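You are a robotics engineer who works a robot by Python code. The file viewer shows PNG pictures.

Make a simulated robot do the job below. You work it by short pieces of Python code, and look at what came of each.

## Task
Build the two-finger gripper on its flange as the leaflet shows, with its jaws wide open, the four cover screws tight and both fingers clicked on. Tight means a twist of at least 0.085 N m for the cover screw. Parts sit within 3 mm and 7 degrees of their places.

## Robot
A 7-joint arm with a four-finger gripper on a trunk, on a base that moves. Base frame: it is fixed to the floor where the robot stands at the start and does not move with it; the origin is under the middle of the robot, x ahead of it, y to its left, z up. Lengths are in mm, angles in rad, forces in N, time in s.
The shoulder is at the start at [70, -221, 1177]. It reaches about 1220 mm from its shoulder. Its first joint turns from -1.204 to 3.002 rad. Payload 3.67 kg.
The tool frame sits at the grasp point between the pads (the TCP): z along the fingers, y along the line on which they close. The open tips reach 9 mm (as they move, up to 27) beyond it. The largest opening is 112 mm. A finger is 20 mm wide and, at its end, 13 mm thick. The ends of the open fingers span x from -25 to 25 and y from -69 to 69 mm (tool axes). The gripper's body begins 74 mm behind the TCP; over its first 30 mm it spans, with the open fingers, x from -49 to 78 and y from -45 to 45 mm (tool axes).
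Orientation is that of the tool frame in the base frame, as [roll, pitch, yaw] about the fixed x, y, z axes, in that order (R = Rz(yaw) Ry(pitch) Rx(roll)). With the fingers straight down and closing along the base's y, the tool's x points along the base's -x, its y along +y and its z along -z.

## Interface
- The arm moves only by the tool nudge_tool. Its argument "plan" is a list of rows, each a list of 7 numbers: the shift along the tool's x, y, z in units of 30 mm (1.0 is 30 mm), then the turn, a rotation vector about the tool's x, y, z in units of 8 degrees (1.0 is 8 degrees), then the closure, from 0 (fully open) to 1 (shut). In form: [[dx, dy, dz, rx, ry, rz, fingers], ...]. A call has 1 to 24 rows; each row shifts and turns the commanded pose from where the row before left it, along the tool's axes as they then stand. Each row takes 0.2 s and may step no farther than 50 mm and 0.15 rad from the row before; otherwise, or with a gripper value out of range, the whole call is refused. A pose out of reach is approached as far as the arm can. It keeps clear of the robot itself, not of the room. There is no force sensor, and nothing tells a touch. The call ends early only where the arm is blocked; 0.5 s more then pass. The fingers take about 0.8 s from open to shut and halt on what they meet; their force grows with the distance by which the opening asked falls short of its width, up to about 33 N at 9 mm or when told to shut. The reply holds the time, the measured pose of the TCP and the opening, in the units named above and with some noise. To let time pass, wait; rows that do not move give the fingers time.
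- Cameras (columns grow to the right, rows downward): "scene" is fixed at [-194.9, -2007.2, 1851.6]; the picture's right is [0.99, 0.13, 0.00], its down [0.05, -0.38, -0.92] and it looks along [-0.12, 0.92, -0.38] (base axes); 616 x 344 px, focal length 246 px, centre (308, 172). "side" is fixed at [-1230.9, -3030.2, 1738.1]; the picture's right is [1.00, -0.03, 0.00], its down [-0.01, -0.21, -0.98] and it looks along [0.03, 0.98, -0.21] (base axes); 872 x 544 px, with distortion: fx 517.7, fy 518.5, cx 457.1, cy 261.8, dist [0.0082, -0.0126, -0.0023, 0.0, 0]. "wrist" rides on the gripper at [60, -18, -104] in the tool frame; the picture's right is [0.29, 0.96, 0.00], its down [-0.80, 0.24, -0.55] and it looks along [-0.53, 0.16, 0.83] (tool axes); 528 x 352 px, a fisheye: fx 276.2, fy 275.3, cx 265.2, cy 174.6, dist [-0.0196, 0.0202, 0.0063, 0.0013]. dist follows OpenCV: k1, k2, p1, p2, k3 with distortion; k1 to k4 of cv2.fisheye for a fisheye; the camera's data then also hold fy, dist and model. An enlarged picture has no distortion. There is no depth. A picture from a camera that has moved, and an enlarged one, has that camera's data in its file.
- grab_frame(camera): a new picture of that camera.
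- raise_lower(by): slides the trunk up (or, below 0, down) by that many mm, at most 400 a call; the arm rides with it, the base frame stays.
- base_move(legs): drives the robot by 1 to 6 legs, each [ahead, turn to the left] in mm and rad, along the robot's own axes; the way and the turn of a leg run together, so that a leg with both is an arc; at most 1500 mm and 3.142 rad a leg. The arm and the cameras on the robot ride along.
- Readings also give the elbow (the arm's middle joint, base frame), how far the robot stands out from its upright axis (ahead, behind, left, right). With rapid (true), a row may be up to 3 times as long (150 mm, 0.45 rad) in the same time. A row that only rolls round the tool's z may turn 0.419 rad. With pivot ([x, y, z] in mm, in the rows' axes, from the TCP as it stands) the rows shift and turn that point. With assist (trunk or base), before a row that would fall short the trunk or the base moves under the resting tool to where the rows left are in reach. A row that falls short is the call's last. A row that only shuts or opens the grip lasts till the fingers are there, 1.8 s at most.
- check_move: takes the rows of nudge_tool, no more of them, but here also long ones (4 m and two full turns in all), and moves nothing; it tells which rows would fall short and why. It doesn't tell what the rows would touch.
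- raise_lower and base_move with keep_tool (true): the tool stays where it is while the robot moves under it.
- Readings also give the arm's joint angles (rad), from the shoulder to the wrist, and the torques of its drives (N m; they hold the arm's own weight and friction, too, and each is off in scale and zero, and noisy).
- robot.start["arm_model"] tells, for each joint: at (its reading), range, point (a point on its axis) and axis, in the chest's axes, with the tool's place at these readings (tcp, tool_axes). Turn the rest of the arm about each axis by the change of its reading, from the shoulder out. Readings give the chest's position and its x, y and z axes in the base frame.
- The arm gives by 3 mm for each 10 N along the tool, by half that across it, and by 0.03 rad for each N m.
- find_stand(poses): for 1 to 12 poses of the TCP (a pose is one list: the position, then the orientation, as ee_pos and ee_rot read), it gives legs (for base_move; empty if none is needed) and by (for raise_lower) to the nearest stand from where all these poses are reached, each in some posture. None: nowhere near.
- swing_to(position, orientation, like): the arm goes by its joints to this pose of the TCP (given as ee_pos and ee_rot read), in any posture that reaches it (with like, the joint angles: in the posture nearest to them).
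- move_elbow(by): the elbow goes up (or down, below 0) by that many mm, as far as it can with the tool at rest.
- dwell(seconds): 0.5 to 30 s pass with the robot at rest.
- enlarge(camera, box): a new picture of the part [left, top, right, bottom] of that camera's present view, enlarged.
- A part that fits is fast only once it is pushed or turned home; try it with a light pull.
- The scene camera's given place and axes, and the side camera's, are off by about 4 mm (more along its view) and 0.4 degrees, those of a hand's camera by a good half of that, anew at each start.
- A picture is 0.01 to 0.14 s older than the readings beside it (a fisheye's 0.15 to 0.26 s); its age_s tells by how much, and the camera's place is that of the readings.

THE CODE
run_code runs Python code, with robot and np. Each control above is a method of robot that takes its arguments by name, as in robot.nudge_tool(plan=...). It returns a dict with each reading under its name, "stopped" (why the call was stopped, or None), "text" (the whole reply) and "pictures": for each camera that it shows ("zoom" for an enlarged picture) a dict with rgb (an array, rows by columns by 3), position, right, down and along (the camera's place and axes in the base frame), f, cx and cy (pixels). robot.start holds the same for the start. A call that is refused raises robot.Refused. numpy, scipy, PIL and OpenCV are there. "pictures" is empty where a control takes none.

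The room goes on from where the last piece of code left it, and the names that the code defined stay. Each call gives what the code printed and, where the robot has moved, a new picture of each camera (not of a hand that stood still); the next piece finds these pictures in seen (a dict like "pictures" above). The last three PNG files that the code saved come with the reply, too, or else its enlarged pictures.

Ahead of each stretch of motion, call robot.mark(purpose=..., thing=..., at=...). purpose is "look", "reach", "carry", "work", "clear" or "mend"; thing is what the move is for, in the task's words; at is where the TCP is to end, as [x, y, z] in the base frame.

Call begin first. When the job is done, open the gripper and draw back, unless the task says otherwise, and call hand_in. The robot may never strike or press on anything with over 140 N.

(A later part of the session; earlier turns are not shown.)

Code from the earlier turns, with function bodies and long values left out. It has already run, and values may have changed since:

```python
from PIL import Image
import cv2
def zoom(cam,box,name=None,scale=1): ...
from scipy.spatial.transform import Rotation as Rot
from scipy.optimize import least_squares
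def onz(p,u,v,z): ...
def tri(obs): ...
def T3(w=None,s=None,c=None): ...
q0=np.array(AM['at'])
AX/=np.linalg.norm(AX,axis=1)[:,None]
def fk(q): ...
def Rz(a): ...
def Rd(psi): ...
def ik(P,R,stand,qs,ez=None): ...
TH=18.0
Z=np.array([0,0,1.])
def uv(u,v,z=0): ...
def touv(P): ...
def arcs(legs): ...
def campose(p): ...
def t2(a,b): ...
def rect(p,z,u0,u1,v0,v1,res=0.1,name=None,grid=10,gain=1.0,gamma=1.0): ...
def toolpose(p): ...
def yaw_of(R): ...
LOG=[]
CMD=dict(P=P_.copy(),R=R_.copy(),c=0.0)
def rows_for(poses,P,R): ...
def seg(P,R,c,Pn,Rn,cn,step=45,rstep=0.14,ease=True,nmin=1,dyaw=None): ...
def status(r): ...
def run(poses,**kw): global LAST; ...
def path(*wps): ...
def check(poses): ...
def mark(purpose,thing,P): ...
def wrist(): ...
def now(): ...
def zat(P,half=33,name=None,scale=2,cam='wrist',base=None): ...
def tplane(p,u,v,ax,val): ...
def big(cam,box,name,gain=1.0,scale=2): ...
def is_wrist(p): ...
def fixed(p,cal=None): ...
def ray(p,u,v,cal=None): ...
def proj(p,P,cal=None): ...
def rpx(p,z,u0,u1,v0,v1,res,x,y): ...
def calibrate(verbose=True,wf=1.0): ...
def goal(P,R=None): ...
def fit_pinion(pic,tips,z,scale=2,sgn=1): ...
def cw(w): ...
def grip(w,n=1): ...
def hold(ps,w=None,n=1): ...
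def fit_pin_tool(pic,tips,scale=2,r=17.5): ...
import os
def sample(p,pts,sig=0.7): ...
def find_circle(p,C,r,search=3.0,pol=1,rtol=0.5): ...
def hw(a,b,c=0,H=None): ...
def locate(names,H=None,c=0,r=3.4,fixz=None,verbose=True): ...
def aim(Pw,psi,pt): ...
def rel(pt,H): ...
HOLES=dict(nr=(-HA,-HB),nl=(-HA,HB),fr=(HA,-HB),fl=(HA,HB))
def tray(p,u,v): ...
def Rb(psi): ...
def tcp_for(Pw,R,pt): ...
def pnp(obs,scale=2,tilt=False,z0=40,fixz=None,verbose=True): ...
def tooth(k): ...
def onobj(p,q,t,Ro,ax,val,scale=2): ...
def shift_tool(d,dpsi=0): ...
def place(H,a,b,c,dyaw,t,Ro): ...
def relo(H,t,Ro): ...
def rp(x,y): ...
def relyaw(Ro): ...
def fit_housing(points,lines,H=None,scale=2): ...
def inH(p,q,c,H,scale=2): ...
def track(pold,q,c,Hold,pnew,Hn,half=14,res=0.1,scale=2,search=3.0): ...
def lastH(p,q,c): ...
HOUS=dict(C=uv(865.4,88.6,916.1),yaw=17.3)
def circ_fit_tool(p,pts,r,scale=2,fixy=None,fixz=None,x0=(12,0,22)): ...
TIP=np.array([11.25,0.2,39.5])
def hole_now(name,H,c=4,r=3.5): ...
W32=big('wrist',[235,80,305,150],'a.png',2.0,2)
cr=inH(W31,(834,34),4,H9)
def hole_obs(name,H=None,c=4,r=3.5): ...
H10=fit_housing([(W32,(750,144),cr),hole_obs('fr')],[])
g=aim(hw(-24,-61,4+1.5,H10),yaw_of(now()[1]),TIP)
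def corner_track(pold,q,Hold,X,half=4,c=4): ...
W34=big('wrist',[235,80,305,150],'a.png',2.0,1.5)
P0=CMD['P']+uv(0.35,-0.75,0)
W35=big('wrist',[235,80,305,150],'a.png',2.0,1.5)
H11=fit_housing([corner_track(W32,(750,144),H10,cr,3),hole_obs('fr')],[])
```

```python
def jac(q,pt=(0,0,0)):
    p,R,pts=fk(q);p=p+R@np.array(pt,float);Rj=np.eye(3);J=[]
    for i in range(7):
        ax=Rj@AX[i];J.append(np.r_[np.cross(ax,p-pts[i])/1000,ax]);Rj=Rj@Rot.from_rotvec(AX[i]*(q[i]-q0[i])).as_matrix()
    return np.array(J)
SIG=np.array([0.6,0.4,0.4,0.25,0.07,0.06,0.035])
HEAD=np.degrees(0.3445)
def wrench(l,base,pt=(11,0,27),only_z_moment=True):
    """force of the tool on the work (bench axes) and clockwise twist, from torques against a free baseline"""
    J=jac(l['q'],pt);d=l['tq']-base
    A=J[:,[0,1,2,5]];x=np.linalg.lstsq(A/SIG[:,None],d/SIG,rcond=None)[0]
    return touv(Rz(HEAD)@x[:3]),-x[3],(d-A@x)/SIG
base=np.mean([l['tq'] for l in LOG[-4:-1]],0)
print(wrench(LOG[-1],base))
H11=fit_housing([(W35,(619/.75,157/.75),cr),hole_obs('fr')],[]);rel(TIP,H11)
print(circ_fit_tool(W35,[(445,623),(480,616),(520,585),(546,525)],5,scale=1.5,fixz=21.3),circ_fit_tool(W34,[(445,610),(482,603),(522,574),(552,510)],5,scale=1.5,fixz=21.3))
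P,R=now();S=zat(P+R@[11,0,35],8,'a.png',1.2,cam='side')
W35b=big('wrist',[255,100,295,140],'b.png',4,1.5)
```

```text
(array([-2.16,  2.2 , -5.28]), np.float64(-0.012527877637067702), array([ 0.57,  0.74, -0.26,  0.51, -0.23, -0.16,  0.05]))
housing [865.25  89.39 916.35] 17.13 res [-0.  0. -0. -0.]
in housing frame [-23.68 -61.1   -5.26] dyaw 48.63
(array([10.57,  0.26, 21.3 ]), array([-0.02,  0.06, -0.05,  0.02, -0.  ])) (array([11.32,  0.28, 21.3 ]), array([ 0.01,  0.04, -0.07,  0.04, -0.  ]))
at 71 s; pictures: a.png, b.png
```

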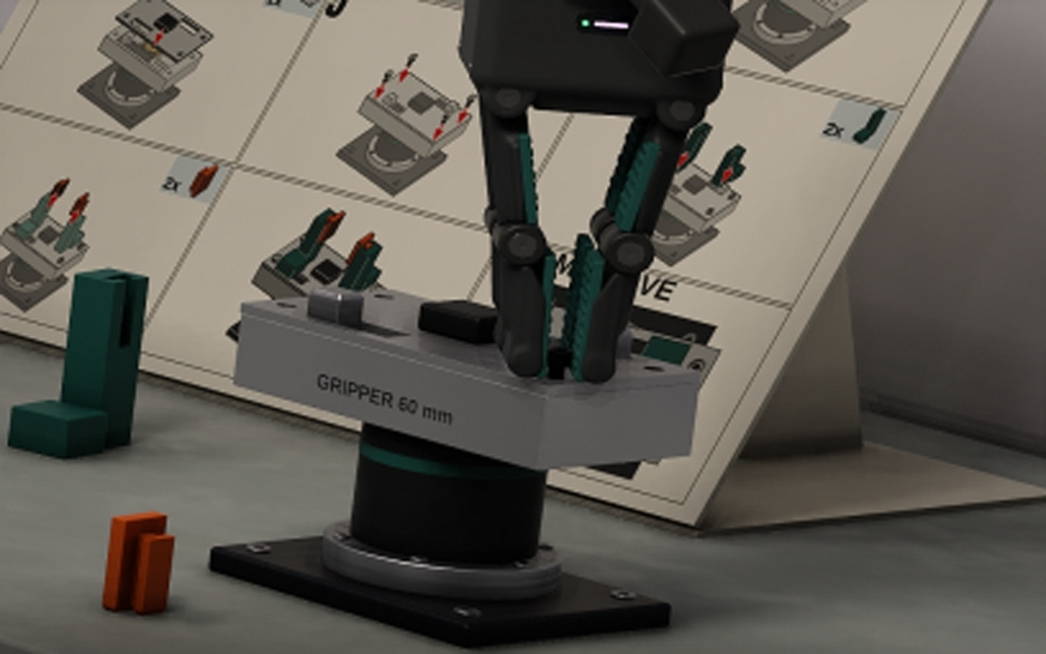

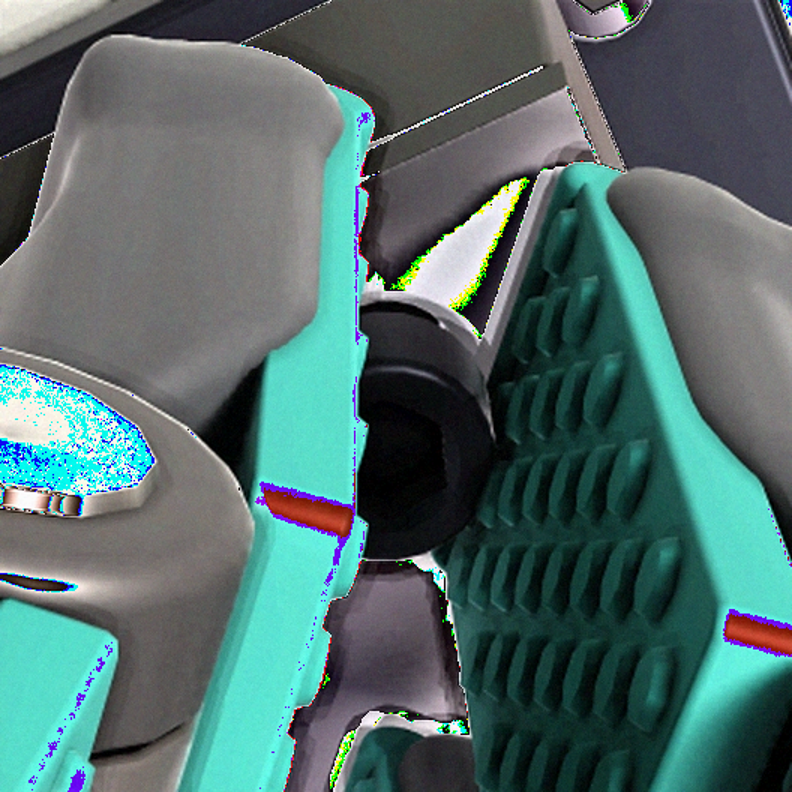

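```python
def big(cam,box,name,gain=1.0,scale=2,gamma=1.0):
    p=zoom(cam,box); im=(np.clip(p['rgb'].astype(float)*gain/255,0,1)**gamma*255).astype(np.uint8)
    Image.fromarray(im).resize((int(im.shape[1]*scale),int(im.shape[0]*scale)),Image.BICUBIC).save(name); return p
def turn(deg,pt,dz=0,c=None,step=8.3,start=None):
    """clockwise (seen from above) about the upright through tool point pt"""
    P,R,c0=start or (CMD['P'],CMD['R'],CMD['c']);c=c0 if c is None else c
    S=P+R@np.array(pt,float);n=int(np.ceil(abs(deg)/step));out=[]
    for i in range(1,n+1):
        Rn=Rz(-deg*i/n)@R;out.append((S+[0,0,dz*i/n]-Rn@np.array(pt,float),Rn,c))
    return out
PV=[10.8,0.26,25]
mark('work','first cover screw',CMD['P'])
ps=turn(90,PV,-0.2)
r=run(hold(ps,n=1));print(wrench(LOG[-1],base,PV))
W36=big('wrist',[235,80,305,150],'a.png',2.0,1.5,0.7)
```

```text
NOTE ["joints allow a turn about the tool's z of: [5.061, -1.745]"]
t 73.8 cam-tcp [848.39  20.52 949.49] yaw -23.83 err [-1.05  0.05 -0.75] rot err(deg) [-0.07  0.04  0.17] ee-cam [ 0.71 -0.   -0.19] w 9.8 stopped None
   q [ 2.24  0.95  0.76  2.23  1.74  1.16 -1.29] tq [ 27.47 -14.96  13.24   0.18   0.52  -0.75   0.13] elbow [ 622.95 -361.6  1356.8 ]
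(array([-1.6 ,  4.18, -7.47]), np.float64(-0.010045310133533814), array([ 0.84, -4.44, -0.78,  0.1 , -0.31,  0.47,  0.35]))
at 74 s; pictures: scene, wrist, side, a.png
```

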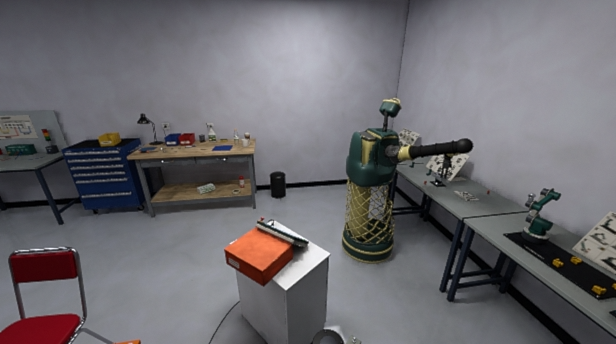

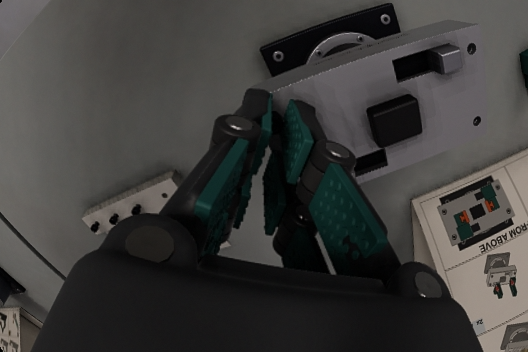

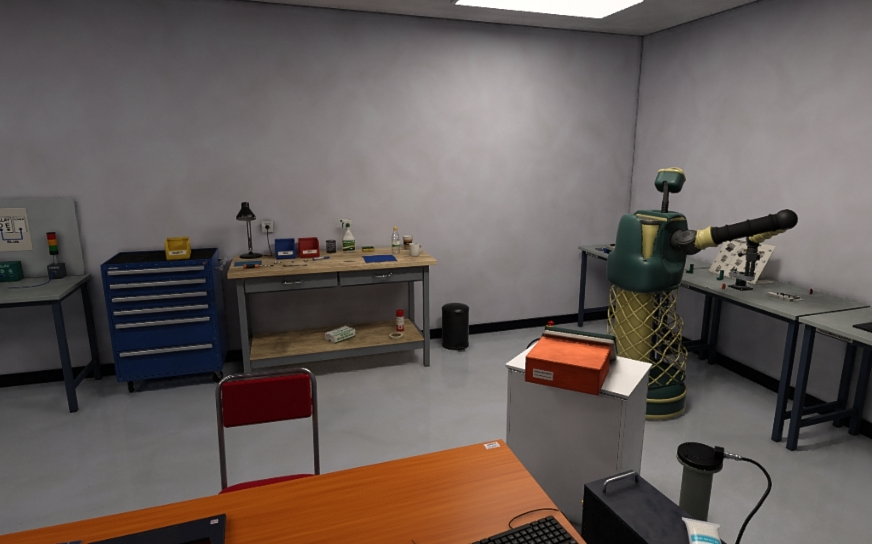

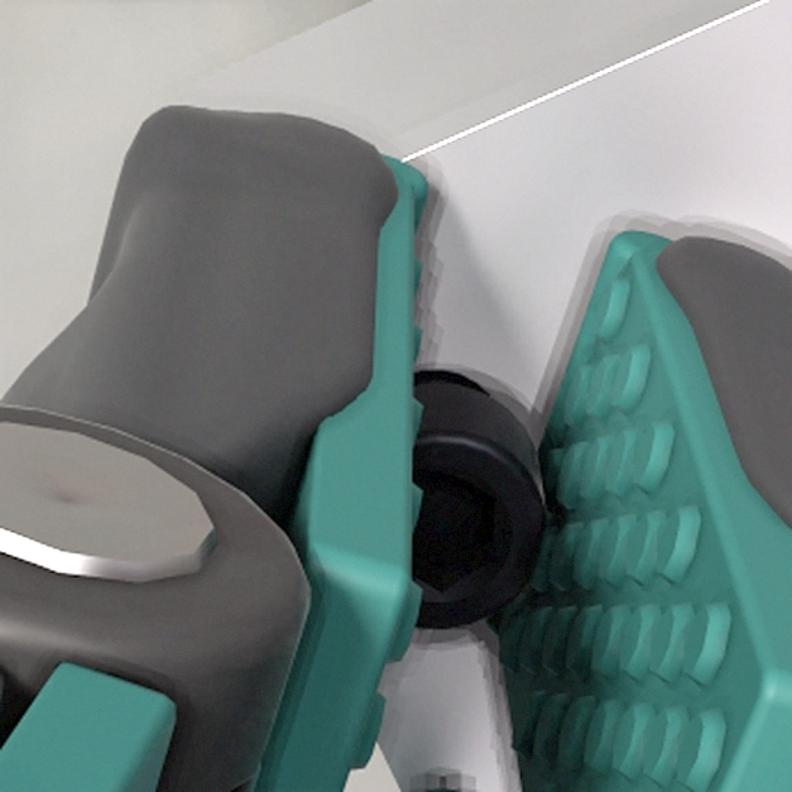

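```python
H12=locate(['nl','fl'],c=4,r=3.5);rel([10.4,0.26,39.5],H12)
def shifted(d): return (CMD['P']+d,CMD['R'],CMD['c'])
ps=turn(180,[10.5,0.26,25],-0.4,start=shifted(uv(0.2,-0.5,0)))
r=run(hold(ps,n=1));print(wrench(LOG[-1],base,PV))
W37=big('wrist',[235,80,305,150],'a.png',2.0,1.5,0.7)
```

```text
nl [843.72 150.44 920.1 ] 3.51 0.024
   fl [891.82 148.93 920.1 ] 3.5 0.023
housing [865.67  88.45 916.44] 16.21 res 0.007
in housing frame [-22.97 -61.6   -6.45] dyaw -40.04
NOTE ["joints allow a turn about the tool's z of: [1.92, -4.887]"]
t 78.6 cam-tcp [832.47  34.32 949.48] yaw 156.22 err [-1.9  -0.08 -0.35] rot err(deg) [-0.09  0.33  0.22] ee-cam [-0.56  0.61  0.12] w 9.8 stopped None
   q [2.37 0.83 0.59 2.27 1.8  1.01 1.87] tq [ 31.4  -13.86  13.93  -5.2   -0.78  -0.37   0.07] elbow [ 631.6  -322.67 1418.3 ]
(array([ 4.23, -0.53, -3.07]), np.float64(0.023228600434099998), array([ 1.31, -4.11, -2.79, -3.29,  2.54,  0.01, -0.92]))
at 79 s; pictures: scene, wrist, side, a.png
```

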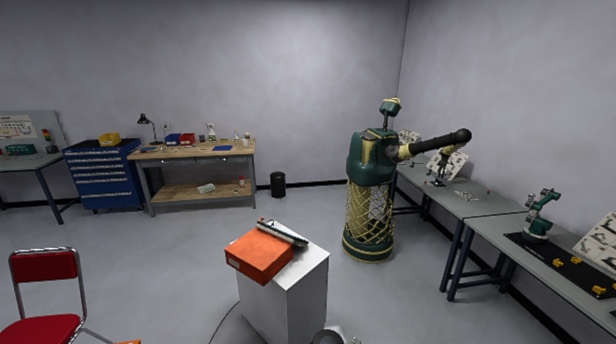

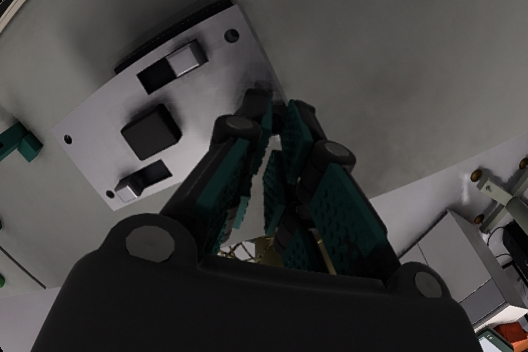

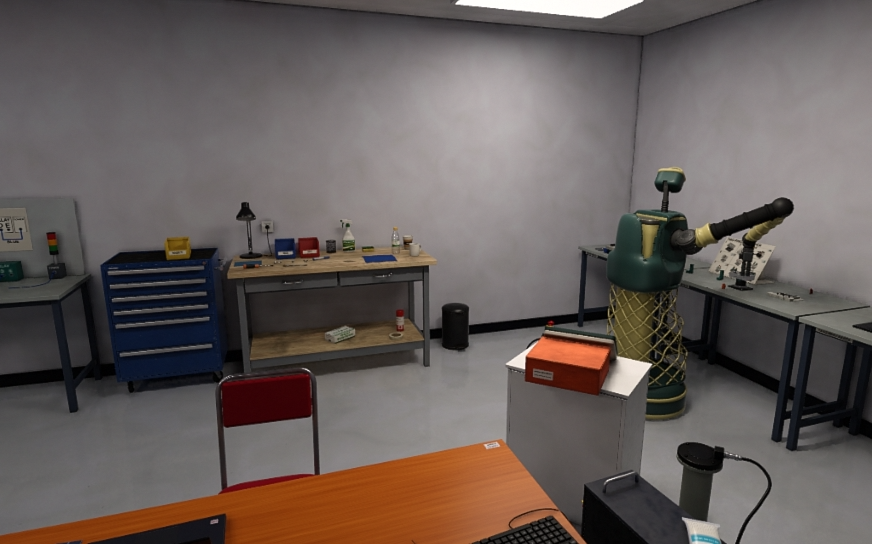

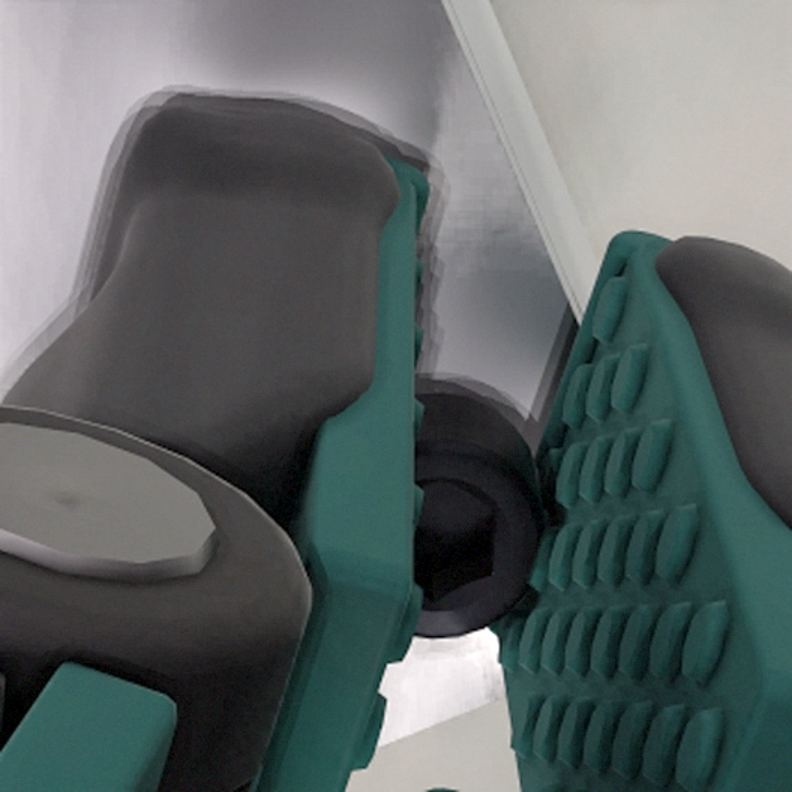

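```python
H13=locate(['nl','fl','fr'],c=4,r=3.5)
hd,_=circ_fit_tool(W37,[(440,637),(478,630),(518,598),(543,535)],5,scale=1.5,fixz=21.3);print(hd);rel(hd,H13)
def greg(q):
    """gravity regressor: first moments of the 7 links (about the joints)"""
    p,R,pts=fk(q);Rj=np.eye(3);axs=[];Rs=[]
    for i in range(7):
        axs.append(Rj@AX[i]);Rj=Rj@Rot.from_rotvec(AX[i]*(q[i]-q0[i])).as_matrix();Rs.append(Rj.copy())
    Y=np.zeros((7,21))
    for j in range(7):
        for i in range(j,7):
            for k in range(3): Y[j,3*i+k]=np.cross(Rs[i][:,k],Z)@axs[j]
    return Y
for i,l in enumerate(LOG): l.setdefault('free',True)
for i,l in enumerate(LOG):
    if l['t'] in (13.4,25.3,26.0,37.7,47.4,47.8,58.0,58.5) or l['t']>70.5: l['free']=False
def fit_gravity():
    global GM
    L=[l for l in LOG if l['free']];GM=[]
    for j in range(7):
        A=np.array([np.r_[greg(l['q'])[j],1] for l in L]);b=np.array([l['tq'][j] for l in L])
        lam=np.eye(22)*0.05;lam[21,21]=0.01
        x=np.linalg.lstsq(np.r_[A,lam*SIG[j]],np.r_[b,np.zeros(22)],rcond=None)[0];GM.append(x)
        print(j+1,'%.3f'%np.std(b-A@x),end=' | ')
    print(len(L))
def gtq(q): Y=greg(q);return np.array([np.r_[Y[j],1]@GM[j] for j in range(7)])
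fit_gravity()
for l in LOG[-6:]: print(l['t'],wrench(l,gtq(l['q']),PV))
P,R=now();S=zat(P+R@[11,0,35],8,'a.png',1.2,cam='side')
W37b=big('wrist',[30,0,290,230],'b.png',1.5,2)
```

```text
nl [842.27 149.05 920.1 ] 3.5 0.021
   fl [890.24 148.08 920.1 ] 3.48 0.03
   fr [887.91  26.22 920.1 ] 3.53 0.01
housing [865.08  87.68 916.  ] 16.91 res 0.018
[ 9.85  0.35 21.3 ]
in housing frame [-24.46 -60.69  12.15] dyaw 139.31
1 0.358 | 2 0.261 | 3 0.211 | 4 0.123 | 5 0.070 | 6 0.041 | 7 0.031 | 29
68.1 (array([-0.01, -0.06,  0.08]), np.float64(0.004653500350750771), array([-0.36, -0.13,  0.11, -0.51,  0.3 ,  0.04, -0.11]))
68.8 (array([ 0.21, -0.05, -0.02]), np.float64(0.028506594077429854), array([ 0.58,  0.48, -0.25,  0.57, -0.29, -0.12,  0.08]))
70.1 (array([-0.46,  0.15, -0.28]), np.float64(0.009756308374294864), array([-0.66, -0.61,  0.52,  0.03, -0.12,  0.18,  0.08]))
71.2 (array([-2.15,  2.13, -5.45]), np.float64(0.009932816022116568), array([ 0.05, -0.08, -0.03,  0.03, -0.03,  0.01,  0.01]))
73.8 (array([-1.77,  4.12, -8.14]), np.float64(0.016493539952952902), array([ 0.66,  2.64, -0.06,  1.03, -0.47, -0.38,  0.04]))
78.6 (array([ 3.41, -0.14,  0.2 ]), np.float64(-0.007668788223146585), array([-0.16, -4.26, -0.68, -1.37,  0.84,  0.32, -0.15]))
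at 79 s; pictures: a.png, b.png
```

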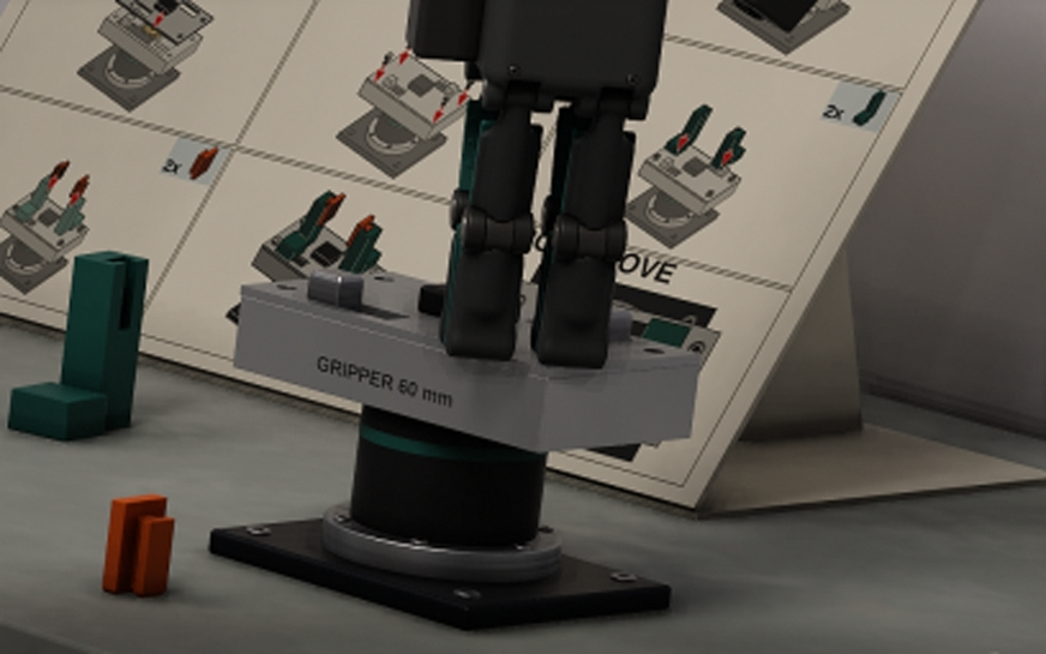

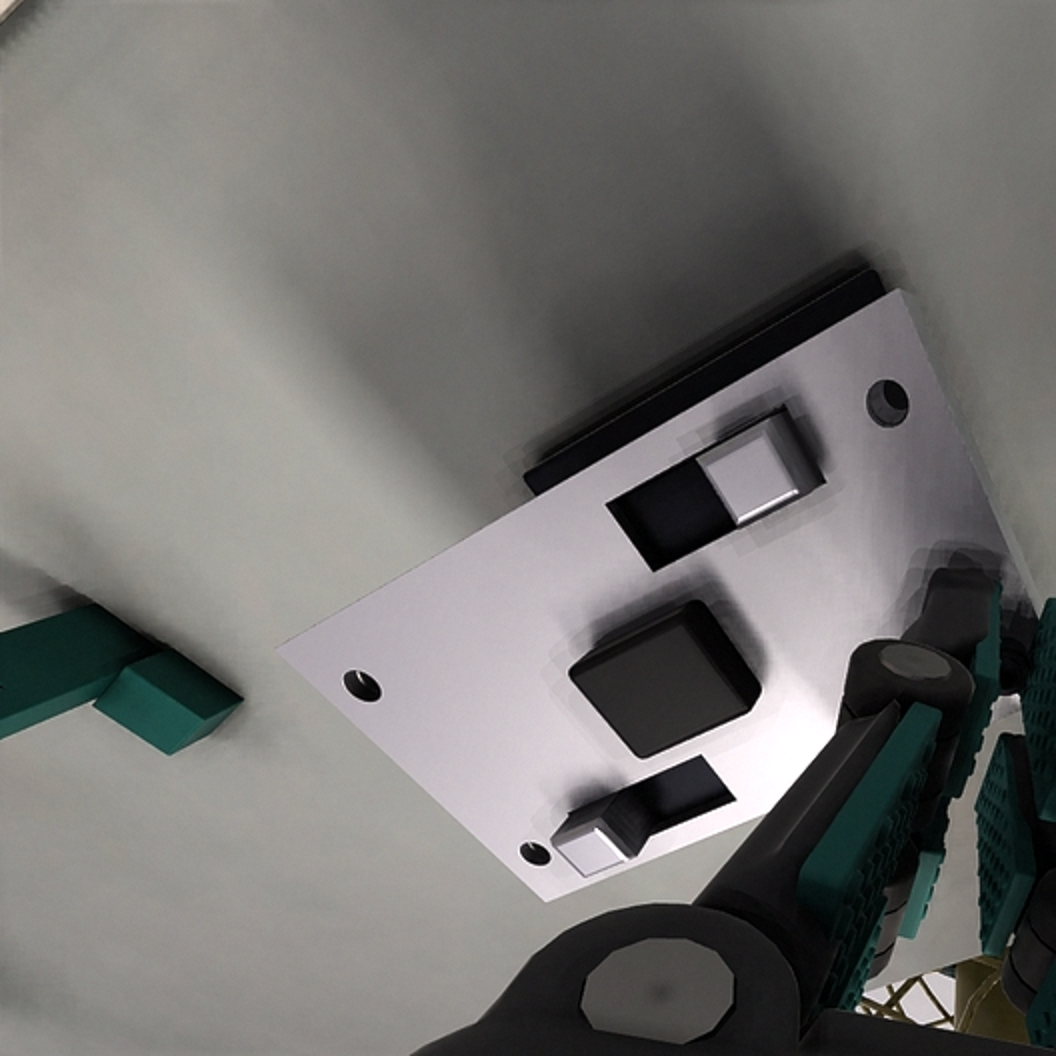

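```python
pw=wrist();ims=[]
for n in ('nl','fl','fr'):
    C=hw(*HOLES[n],4,H13);z=zat(C,22,base=pw);c=touv(C)
    ims.append(rect(z,c[2],c[0]-7,c[0]+7,c[1]-7,c[1]+7,0.035,grid=0,gain=2.0,gamma=0.7))
    o=touv(fixed(z)['position']);print(n,'parallax of 4 mm',(c[:2]-o[:2])/(o[2]-c[2])*4)
Image.fromarray(np.concatenate(ims,1)).save('a.png')
```

```text
nl parallax of 4 mm [-1.48  4.22]
fl parallax of 4 mm [-0.04  4.19]
fr parallax of 4 mm [-0.11  0.54]
at 79 s; pictures: a.png
```

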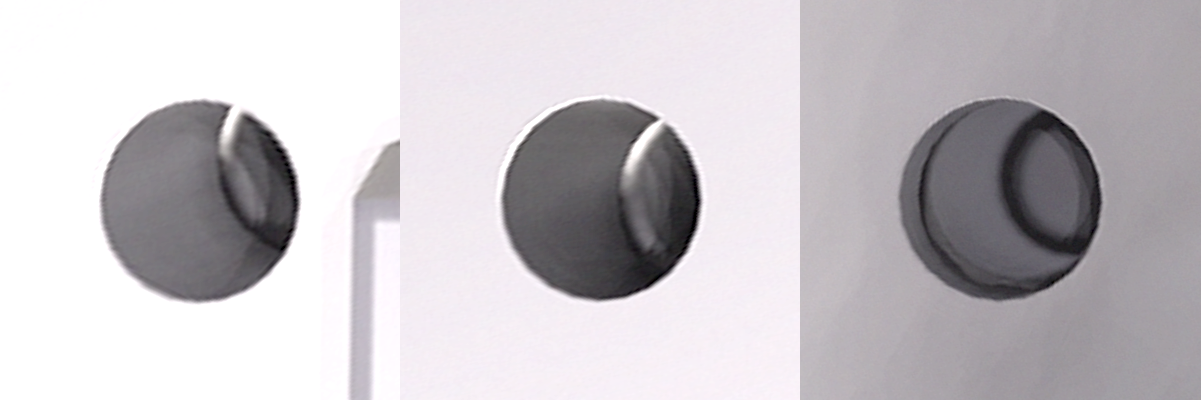

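```python
def psi_cmd(): return (yaw_of(CMD['R'])-TH)
def roll_back(deg,start):
    P,R,c=start;n=int(np.ceil(np.radians(abs(deg))/0.41))
    return [(P.copy(),Rz(deg*i/n)@R,c) for i in range(1,n+1)]
PV=[9.9,0.3,25]
ps=turn(57,PV,-0.1,start=shifted(uv(-0.3,0,0)))
r=run(ps);print(wrench(LOG[-1],gtq(LOG[-1]['q']),PV));LOG[-1]['free']=False
S1=CMD['P']+CMD['R']@np.array(PV)   # commanded place of the screw's axis
def regrip(back,pt,S,lift=10.5,dz=0,w=17):
    """open, lift over the head, roll back by `back` degrees, come down round the head again"""
    P,R=CMD['P'].copy(),CMD['R'].copy();c=cw(w)
    Rn=Rz(back)@R;Pn=S-Rn@np.array(pt,float);Pn[2]=P[2]+dz
    ps=[(P,R,c)]
    Ra=Rz(4)@R;Pa=P+[0,0,lift];ps+=[(P+[0,0,lift*.55],R,c),(Pa,Ra,c)]
    ps+=roll_back(back-12,ps[-1])
    ps+=[(Pn+[0,0,lift],Rn,c),(Pn+[0,0,lift],Rn,c),(Pn+[0,0,lift*0.45],Rn,c),(Pn,Rn,c)]
    return ps
ps=regrip(333,[11,0.25,25],S1)
print(len(ps));check(ps)
r=run(hold(ps,n=1))
W38=big('wrist',[235,80,305,150],'a.png',2.0,1.5,0.7)
```

```text
NOTE ["joints allow a turn about the tool's z of: [0.873, -5.76]"]
t 80.4 cam-tcp [841.72  38.05 948.94] yaw 99.04 err [-1.36  0.77 -0.79] rot err(deg) [0.02 0.13 0.04] ee-cam [1.42 0.7  0.36] w 9.8 stopped None
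   q [2.42 0.75 0.52 2.24 1.85 0.93 2.83] tq [ 31.74 -13.52  12.09  -4.34  -0.58   0.43   0.05] elbow [ 634.49 -295.32 1447.7 ]
(array([ 0.99, -2.68,  1.8 ]), np.float64(-0.032644206452825224), array([-0.74,  0.19,  0.49, -0.4 ,  0.24,  0.13, -0.1 ]))
21
every row is in reach
NOTE ["joints allow a turn about the tool's z of: [6.283, 0.0]"]
t 85.2 cam-tcp [846.44  35.97 949.17] yaw 71.76 err [-1.46 -0.33 -0.56] rot err(deg) [ 0.01  0.1  -0.24] ee-cam [1.01 1.17 0.23] w 16.3 stopped None
   q [ 2.14  0.96  0.89  2.23  1.71  1.23 -2.92] tq [ 29.78 -11.42  14.36  -1.91  -0.11  -0.01   0.12] elbow [ 635.58 -367.07 1327.4 ]
at 85 s; pictures: scene, wrist, side, a.png
```

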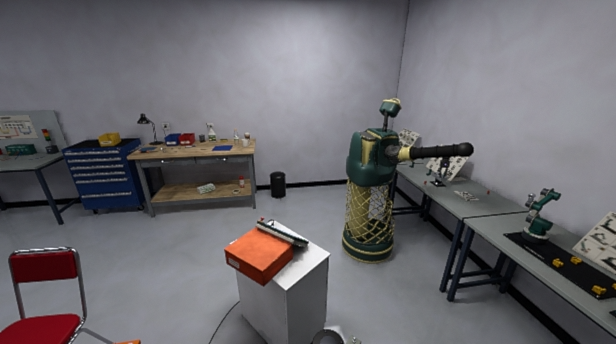

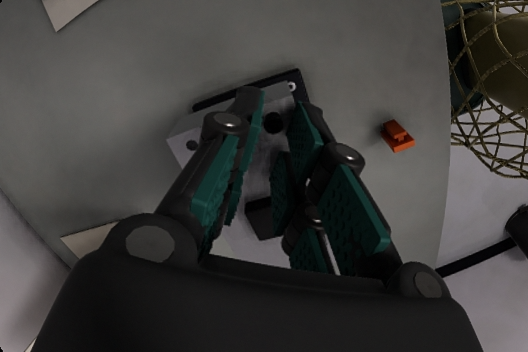

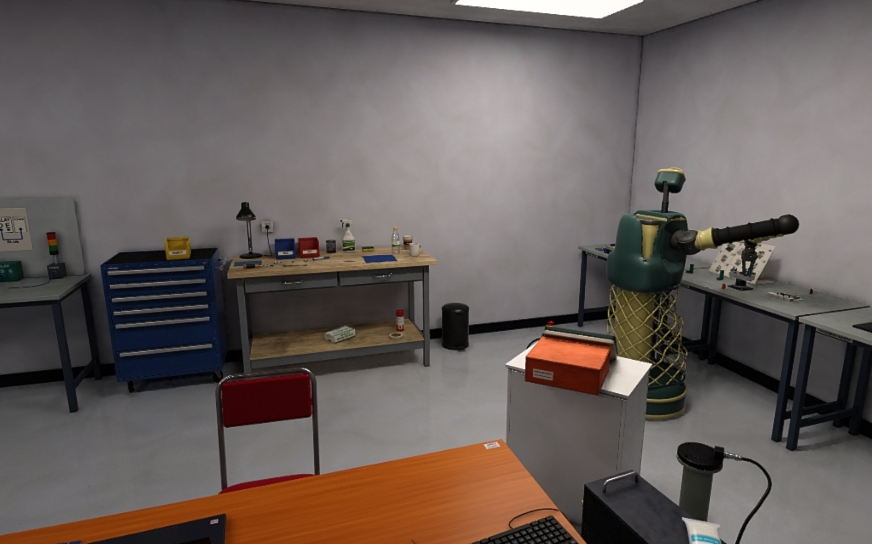

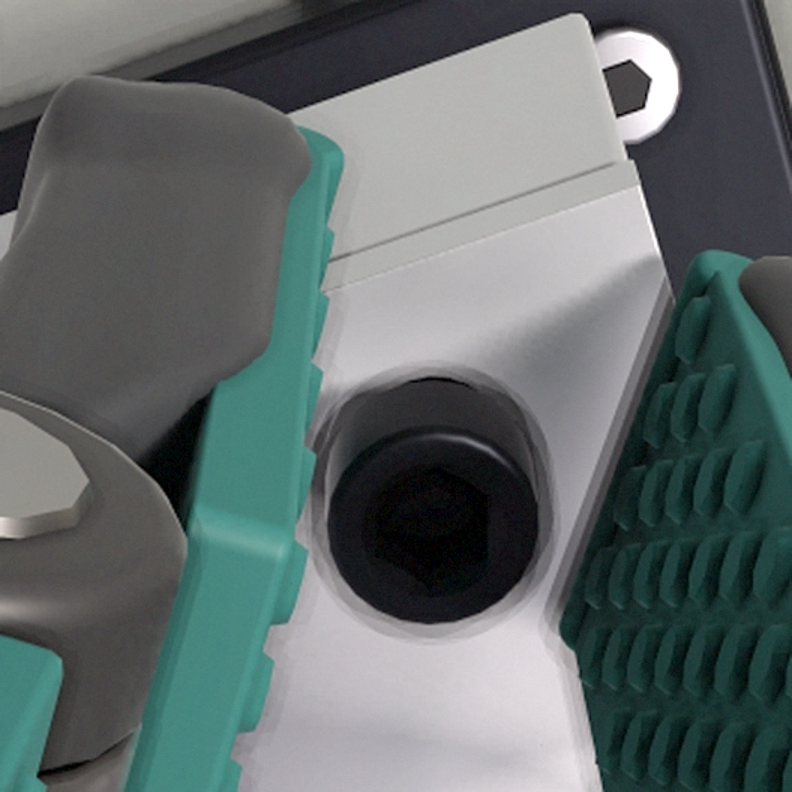

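```python
def head_now(z0,guess=(11,0.25),r=5.0,span=85,name=None):
    """centre of the screw head's top (tool frame) at tool height z0, from the far half of its outline"""
    P,R=now();pw=wrist();C=P+R@np.array([guess[0],guess[1],z0]);p=zat(C,30,base=pw)
    o=fixed(p)['position'];a0=np.arctan2(*(C-o)[1::-1]);a=a0+np.radians(np.arange(-span,span+1,5));D=np.stack([np.cos(a),np.sin(a),0*a],1)
    g=np.arange(-4,4.01,0.25);GX,GY=np.meshgrid(g,g);off=np.stack([GX.ravel(),GY.ravel(),0*GX.ravel()],1)
    s=np.log(sample(p,C+off[:,None]+D[None]*(r+.45))+6)-np.log(sample(p,C+off[:,None]+D[None]*(r-.45))+6)
    C=C+off[np.argmax(np.tanh(s).sum(1))]
    for it in range(2):
        rr=np.arange(r-.6,r+.61,0.04);prof=sample(p,C+D[:,None]*rr[None,:,None]);gr=np.gradient(prof,axis=1)
        k=np.argmax(gr[:,2:-2],1)+2;pts=C[:2]+D[:,:2]*rr[k][:,None]
        s=least_squares(lambda x:np.linalg.norm(pts-x,axis=1)-r,C[:2],loss='cauchy',f_scale=0.08);C[:2]=s.x
    q=R.T@(C-P);e=np.median(np.abs(s.fun));print('head (tool)',q,'fit',round(e,3));return q,e
H14=fit_housing([(W38,(639/.75,186/.75),cr),hole_obs('fr')],[]);q=rel([11,0,26.9],H14)
P,R=now();hz=(P[2]-(H14['C'][2]+12.0));hd,e=head_now(hz+0.5);rel(hd,H14)
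Image.new('RGB',(8,8)).save('a.png')
```

```text
housing [864.74  88.09 914.79] 17.1 res [-0.  0. -0.  0.]
in housing frame [-23.89 -61.37   7.49] dyaw 54.65
head (tool) [ 9.84  0.36 22.88] fit 0.031
in housing frame [-23.51 -60.22  11.51] dyaw 54.65
at 85 s; pictures: a.png
```

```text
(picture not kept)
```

```python
def work(ps,pt,quiet=False):
    r=run(ps);LOG[-1]['free']=False
    F,M,res=wrench(LOG[-1],gtq(LOG[-1]['q']),pt);print('   force',F,'twist %.3f'%M);return F,M
PV=[10.2,0.27,25]
work(grip(0),PV)
work(turn(167,PV,-0.5),PV)
work(turn(166,PV,-0.5),PV)
W39=big('wrist',[235,80,305,150],'a.png',2.0,1.5,0.6)
```

```text
NOTE ["joints allow a turn about the tool's z of: [6.283, 0.0]"]
t 86.2 cam-tcp [846.32  35.96 948.7 ] yaw 71.77 err [-1.58 -0.35 -1.03] rot err(deg) [ 0.02  0.04 -0.23] ee-cam [0.98 1.02 0.3 ] w 9.6 stopped None
   q [ 2.14  0.96  0.89  2.23  1.71  1.23 -2.92] tq [ 29.62 -12.26  14.56  -1.63   0.01   0.11   0.09] elbow [ 635.58 -367.07 1327.4 ]
   force [-0.94 -0.37 -2.25] twist -0.016
NOTE ["joints allow a turn about the tool's z of: [3.84, -2.967]"]
t 90.8 cam-tcp [836.08  18.72 948.72] yaw -94.77 err [-1.38 -0.21 -0.52] rot err(deg) [-0.1   0.14  0.23] ee-cam [-0.28  0.33  0.38] w 9.6 stopped None
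   q [ 2.25  0.96  0.74  2.26  1.73  1.16 -0.04] tq [ 30.16 -16.5   16.71  -2.35  -0.09  -1.94   0.07] elbow [ 615.16 -365.17 1355.3 ]
   force [ 3.19  7.41 -4.09] twist -0.032
NOTE ["joints allow a turn about the tool's z of: [0.873, -5.934]"]
t 95.2 cam-tcp [842.52  37.88 948.41] yaw 99.00 err [-1.03 -0.37 -0.33] rot err(deg) [ 0.09  0.06 -0.  ] ee-cam [-0.55  0.84  0.39] w 9.6 stopped None
   q [2.36 0.81 0.6  2.24 1.81 1.01 2.86] tq [ 30.04 -17.01  13.68  -2.54  -0.24  -0.54   0.11] elbow [ 634.13 -317.81 1420.3 ]
   force [ 0.88  1.81 -1.88] twist -0.016
at 95 s; pictures: scene, wrist, side, a.png
```

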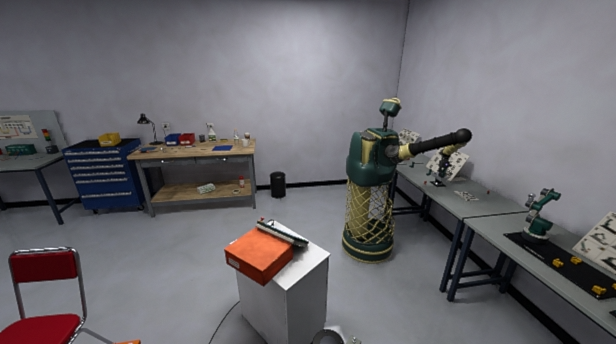

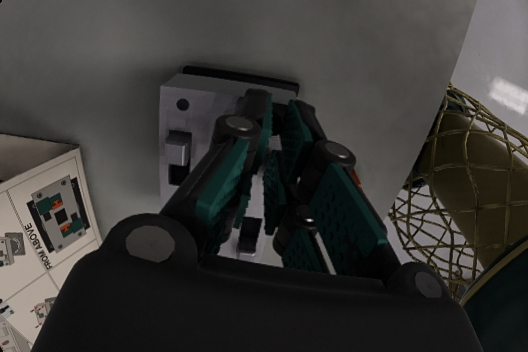

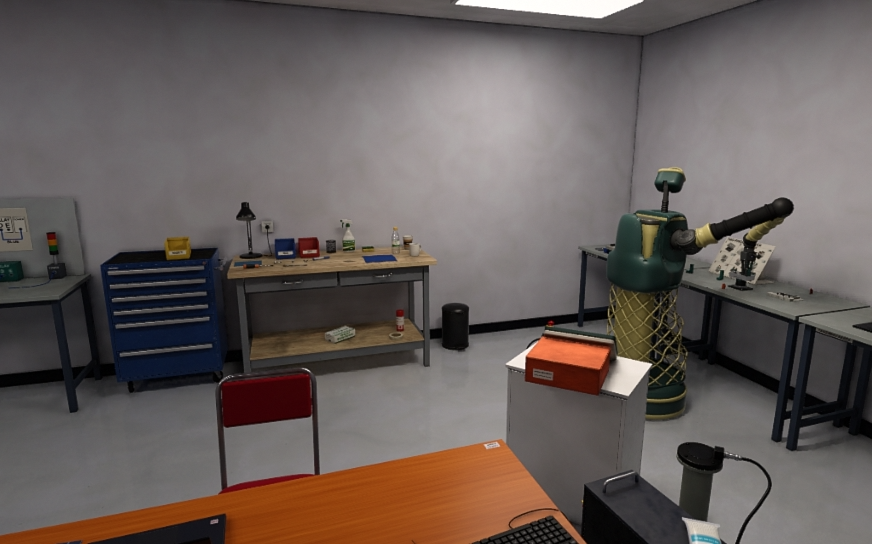

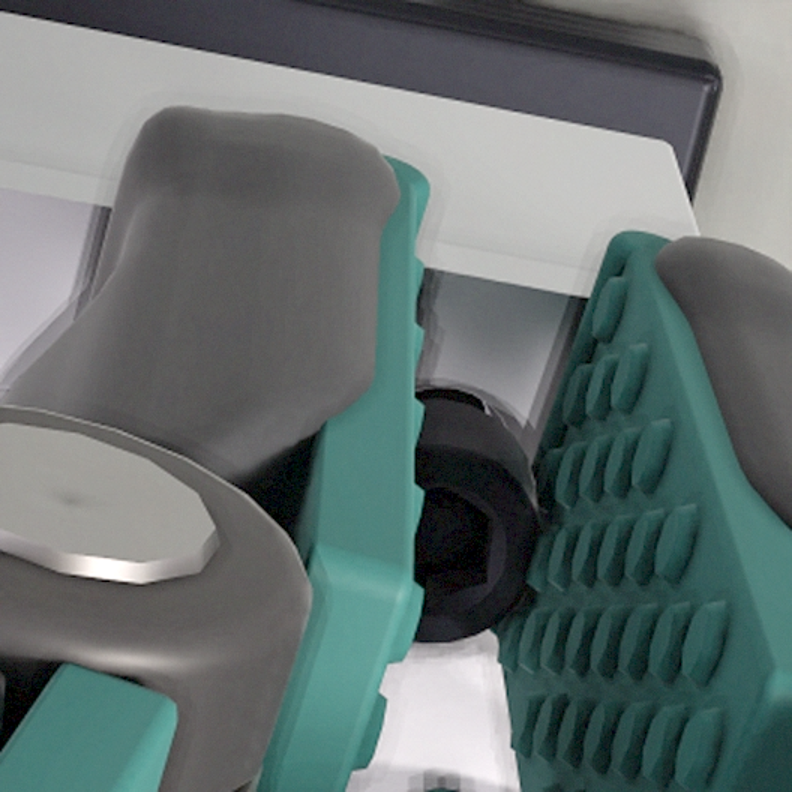

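```python
S1=CMD['P']+CMD['R']@np.array([10.0,0.27,25])
r=run(hold(regrip(333,[11,0.27,25],S1),n=1))
W40=big('wrist',[235,80,305,150],'a.png',2.0,1.5,0.6)
P,R=now();S=zat(P+R@[11,0,27],8,None,cam='side');u,v=proj(S,P+R@[11,0,27]);print(u,v)
Image.fromarray(np.clip(S['rgb']*1.5,0,255).astype(np.uint8)).crop((330,230,570,380)).resize((960,600),Image.BICUBIC).save('b.png')
```

```text
NOTE ["joints allow a turn about the tool's z of: [5.934, 0.0]"]
t 100.1 cam-tcp [847.68  38.06 948.88] yaw 72.04 err [-0.73  0.9   0.14] rot err(deg) [ 0.28 -0.23  0.04] ee-cam [-0.71  0.18  0.72] w 16.5 stopped None
   q [ 2.11  0.97  0.93  2.23  1.69  1.24 -2.91] tq [ 30.17 -12.    15.42  -1.88  -0.22  -0.26   0.19] elbow [ 635.44 -366.19 1320.2 ]
444.86191320755006 285.5696373344491
at 100 s; pictures: scene, wrist, side, a.png, b.png
```

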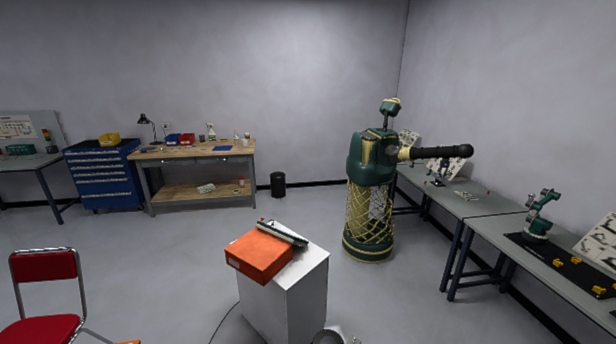

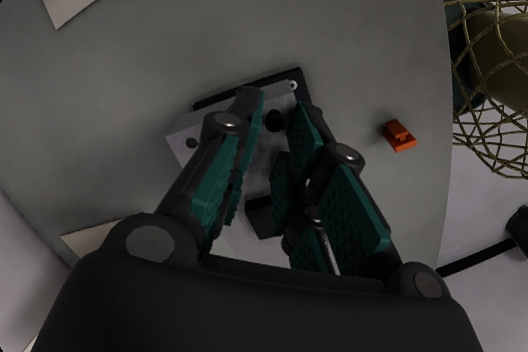

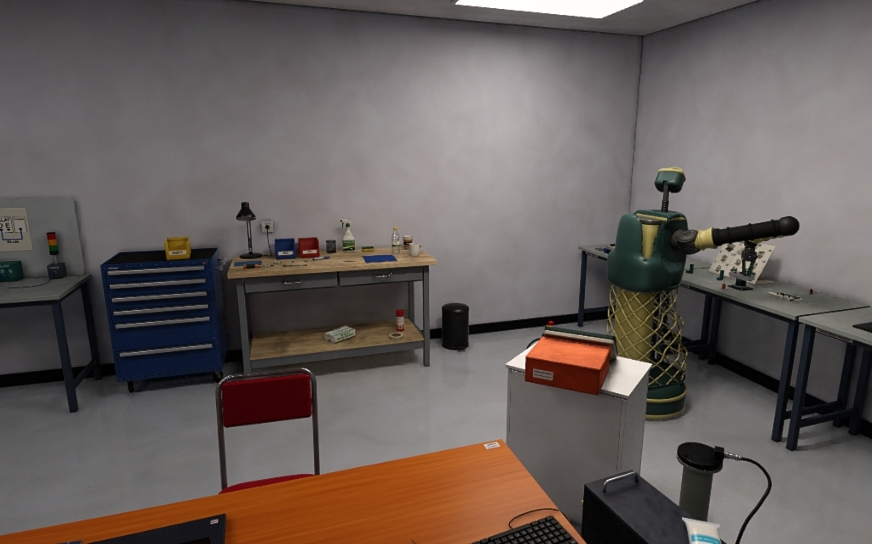

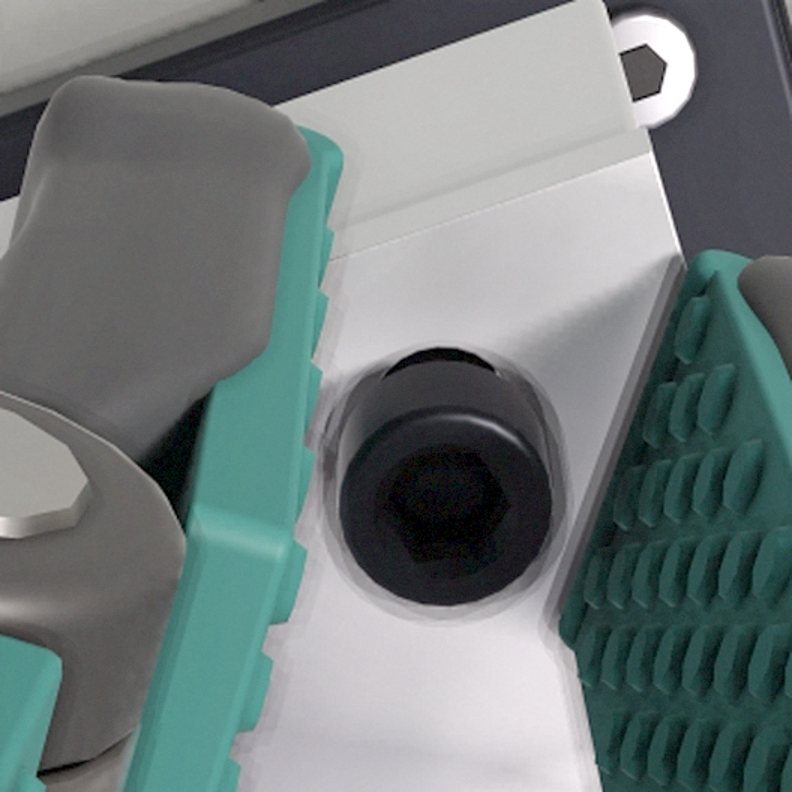

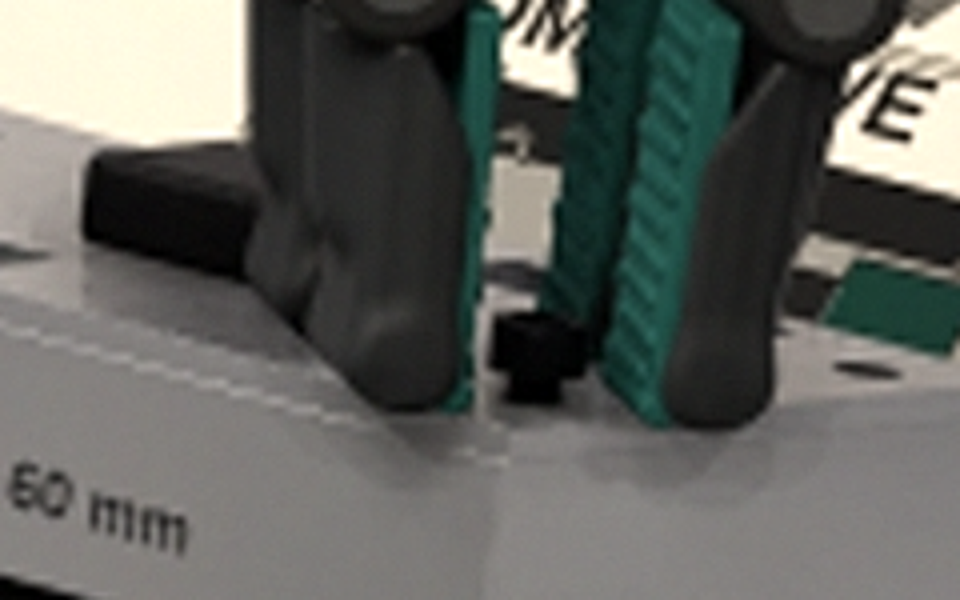

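```python
import glob
fs=sorted(glob.glob('*_zoom.png'),key=os.path.getmtime)
side=[f for f in fs if Image.open(f).size==(872,545)];print(side[-8:],len(fs))
ref=np.array(Image.open(side[-1]).convert('L'))
out=[]
for f in side[-4:]:
    im=np.array(Image.open(f).convert('RGB'));g=cv2.cvtColor(im,cv2.COLOR_RGB2GRAY)
    tp=ref[380:480,150:560];m=cv2.matchTemplate(g,tp,cv2.TM_CCOEFF_NORMED);i,j=np.unravel_index(m.argmax(),m.shape);dy,dx=i-380,j-150
    print(f,dx,dy,m.max())
    c=np.clip(im[280+dy:350+dy,430+dx:500+dx].astype(float)*1.8,0,255).astype(np.uint8)
    out.append(cv2.resize(c,(350,350),interpolation=cv2.INTER_CUBIC))
o=np.concatenate(out,1)
for y in range(0,350,25): o[y,::12]=(255,0,0)
Image.fromarray(o).save('a.png')
```

```text
[] 0
Traceback (most recent call last):
  File "code76", line 4, in <module>
    ref=np.array(Image.open(side[-1]).convert('L'))
                            ~~~~^^^^
IndexError: list index out of range
at 100 s; pictures: none, as the robot has not moved
```

```python
P,R=now();S40=zat(P+R@[11,0,35],8,'a.png',1.2,cam='side')
C40=zat(P+R@[11,0,27],8,None,cam='scene');print(C40['f'],C40['rgb'].shape)
Image.fromarray(np.clip(C40['rgb']*1.5,0,255).astype(np.uint8)).crop((230,130,380,230)).resize((900,600),Image.BICUBIC).save('b.png')
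for nm,p,cq in (('W38',W38,(639,186)),('W40',W40,(652,155))):
    Hn=dict(C=HOUS['C'].copy(),yaw=17.3)
    print(nm,toolpose(p)[0][2])
```

```text
3928.8 (344, 616, 3)
W38 949.1731780757412
W40 948.8771039093501
at 100 s; pictures: a.png, b.png
```

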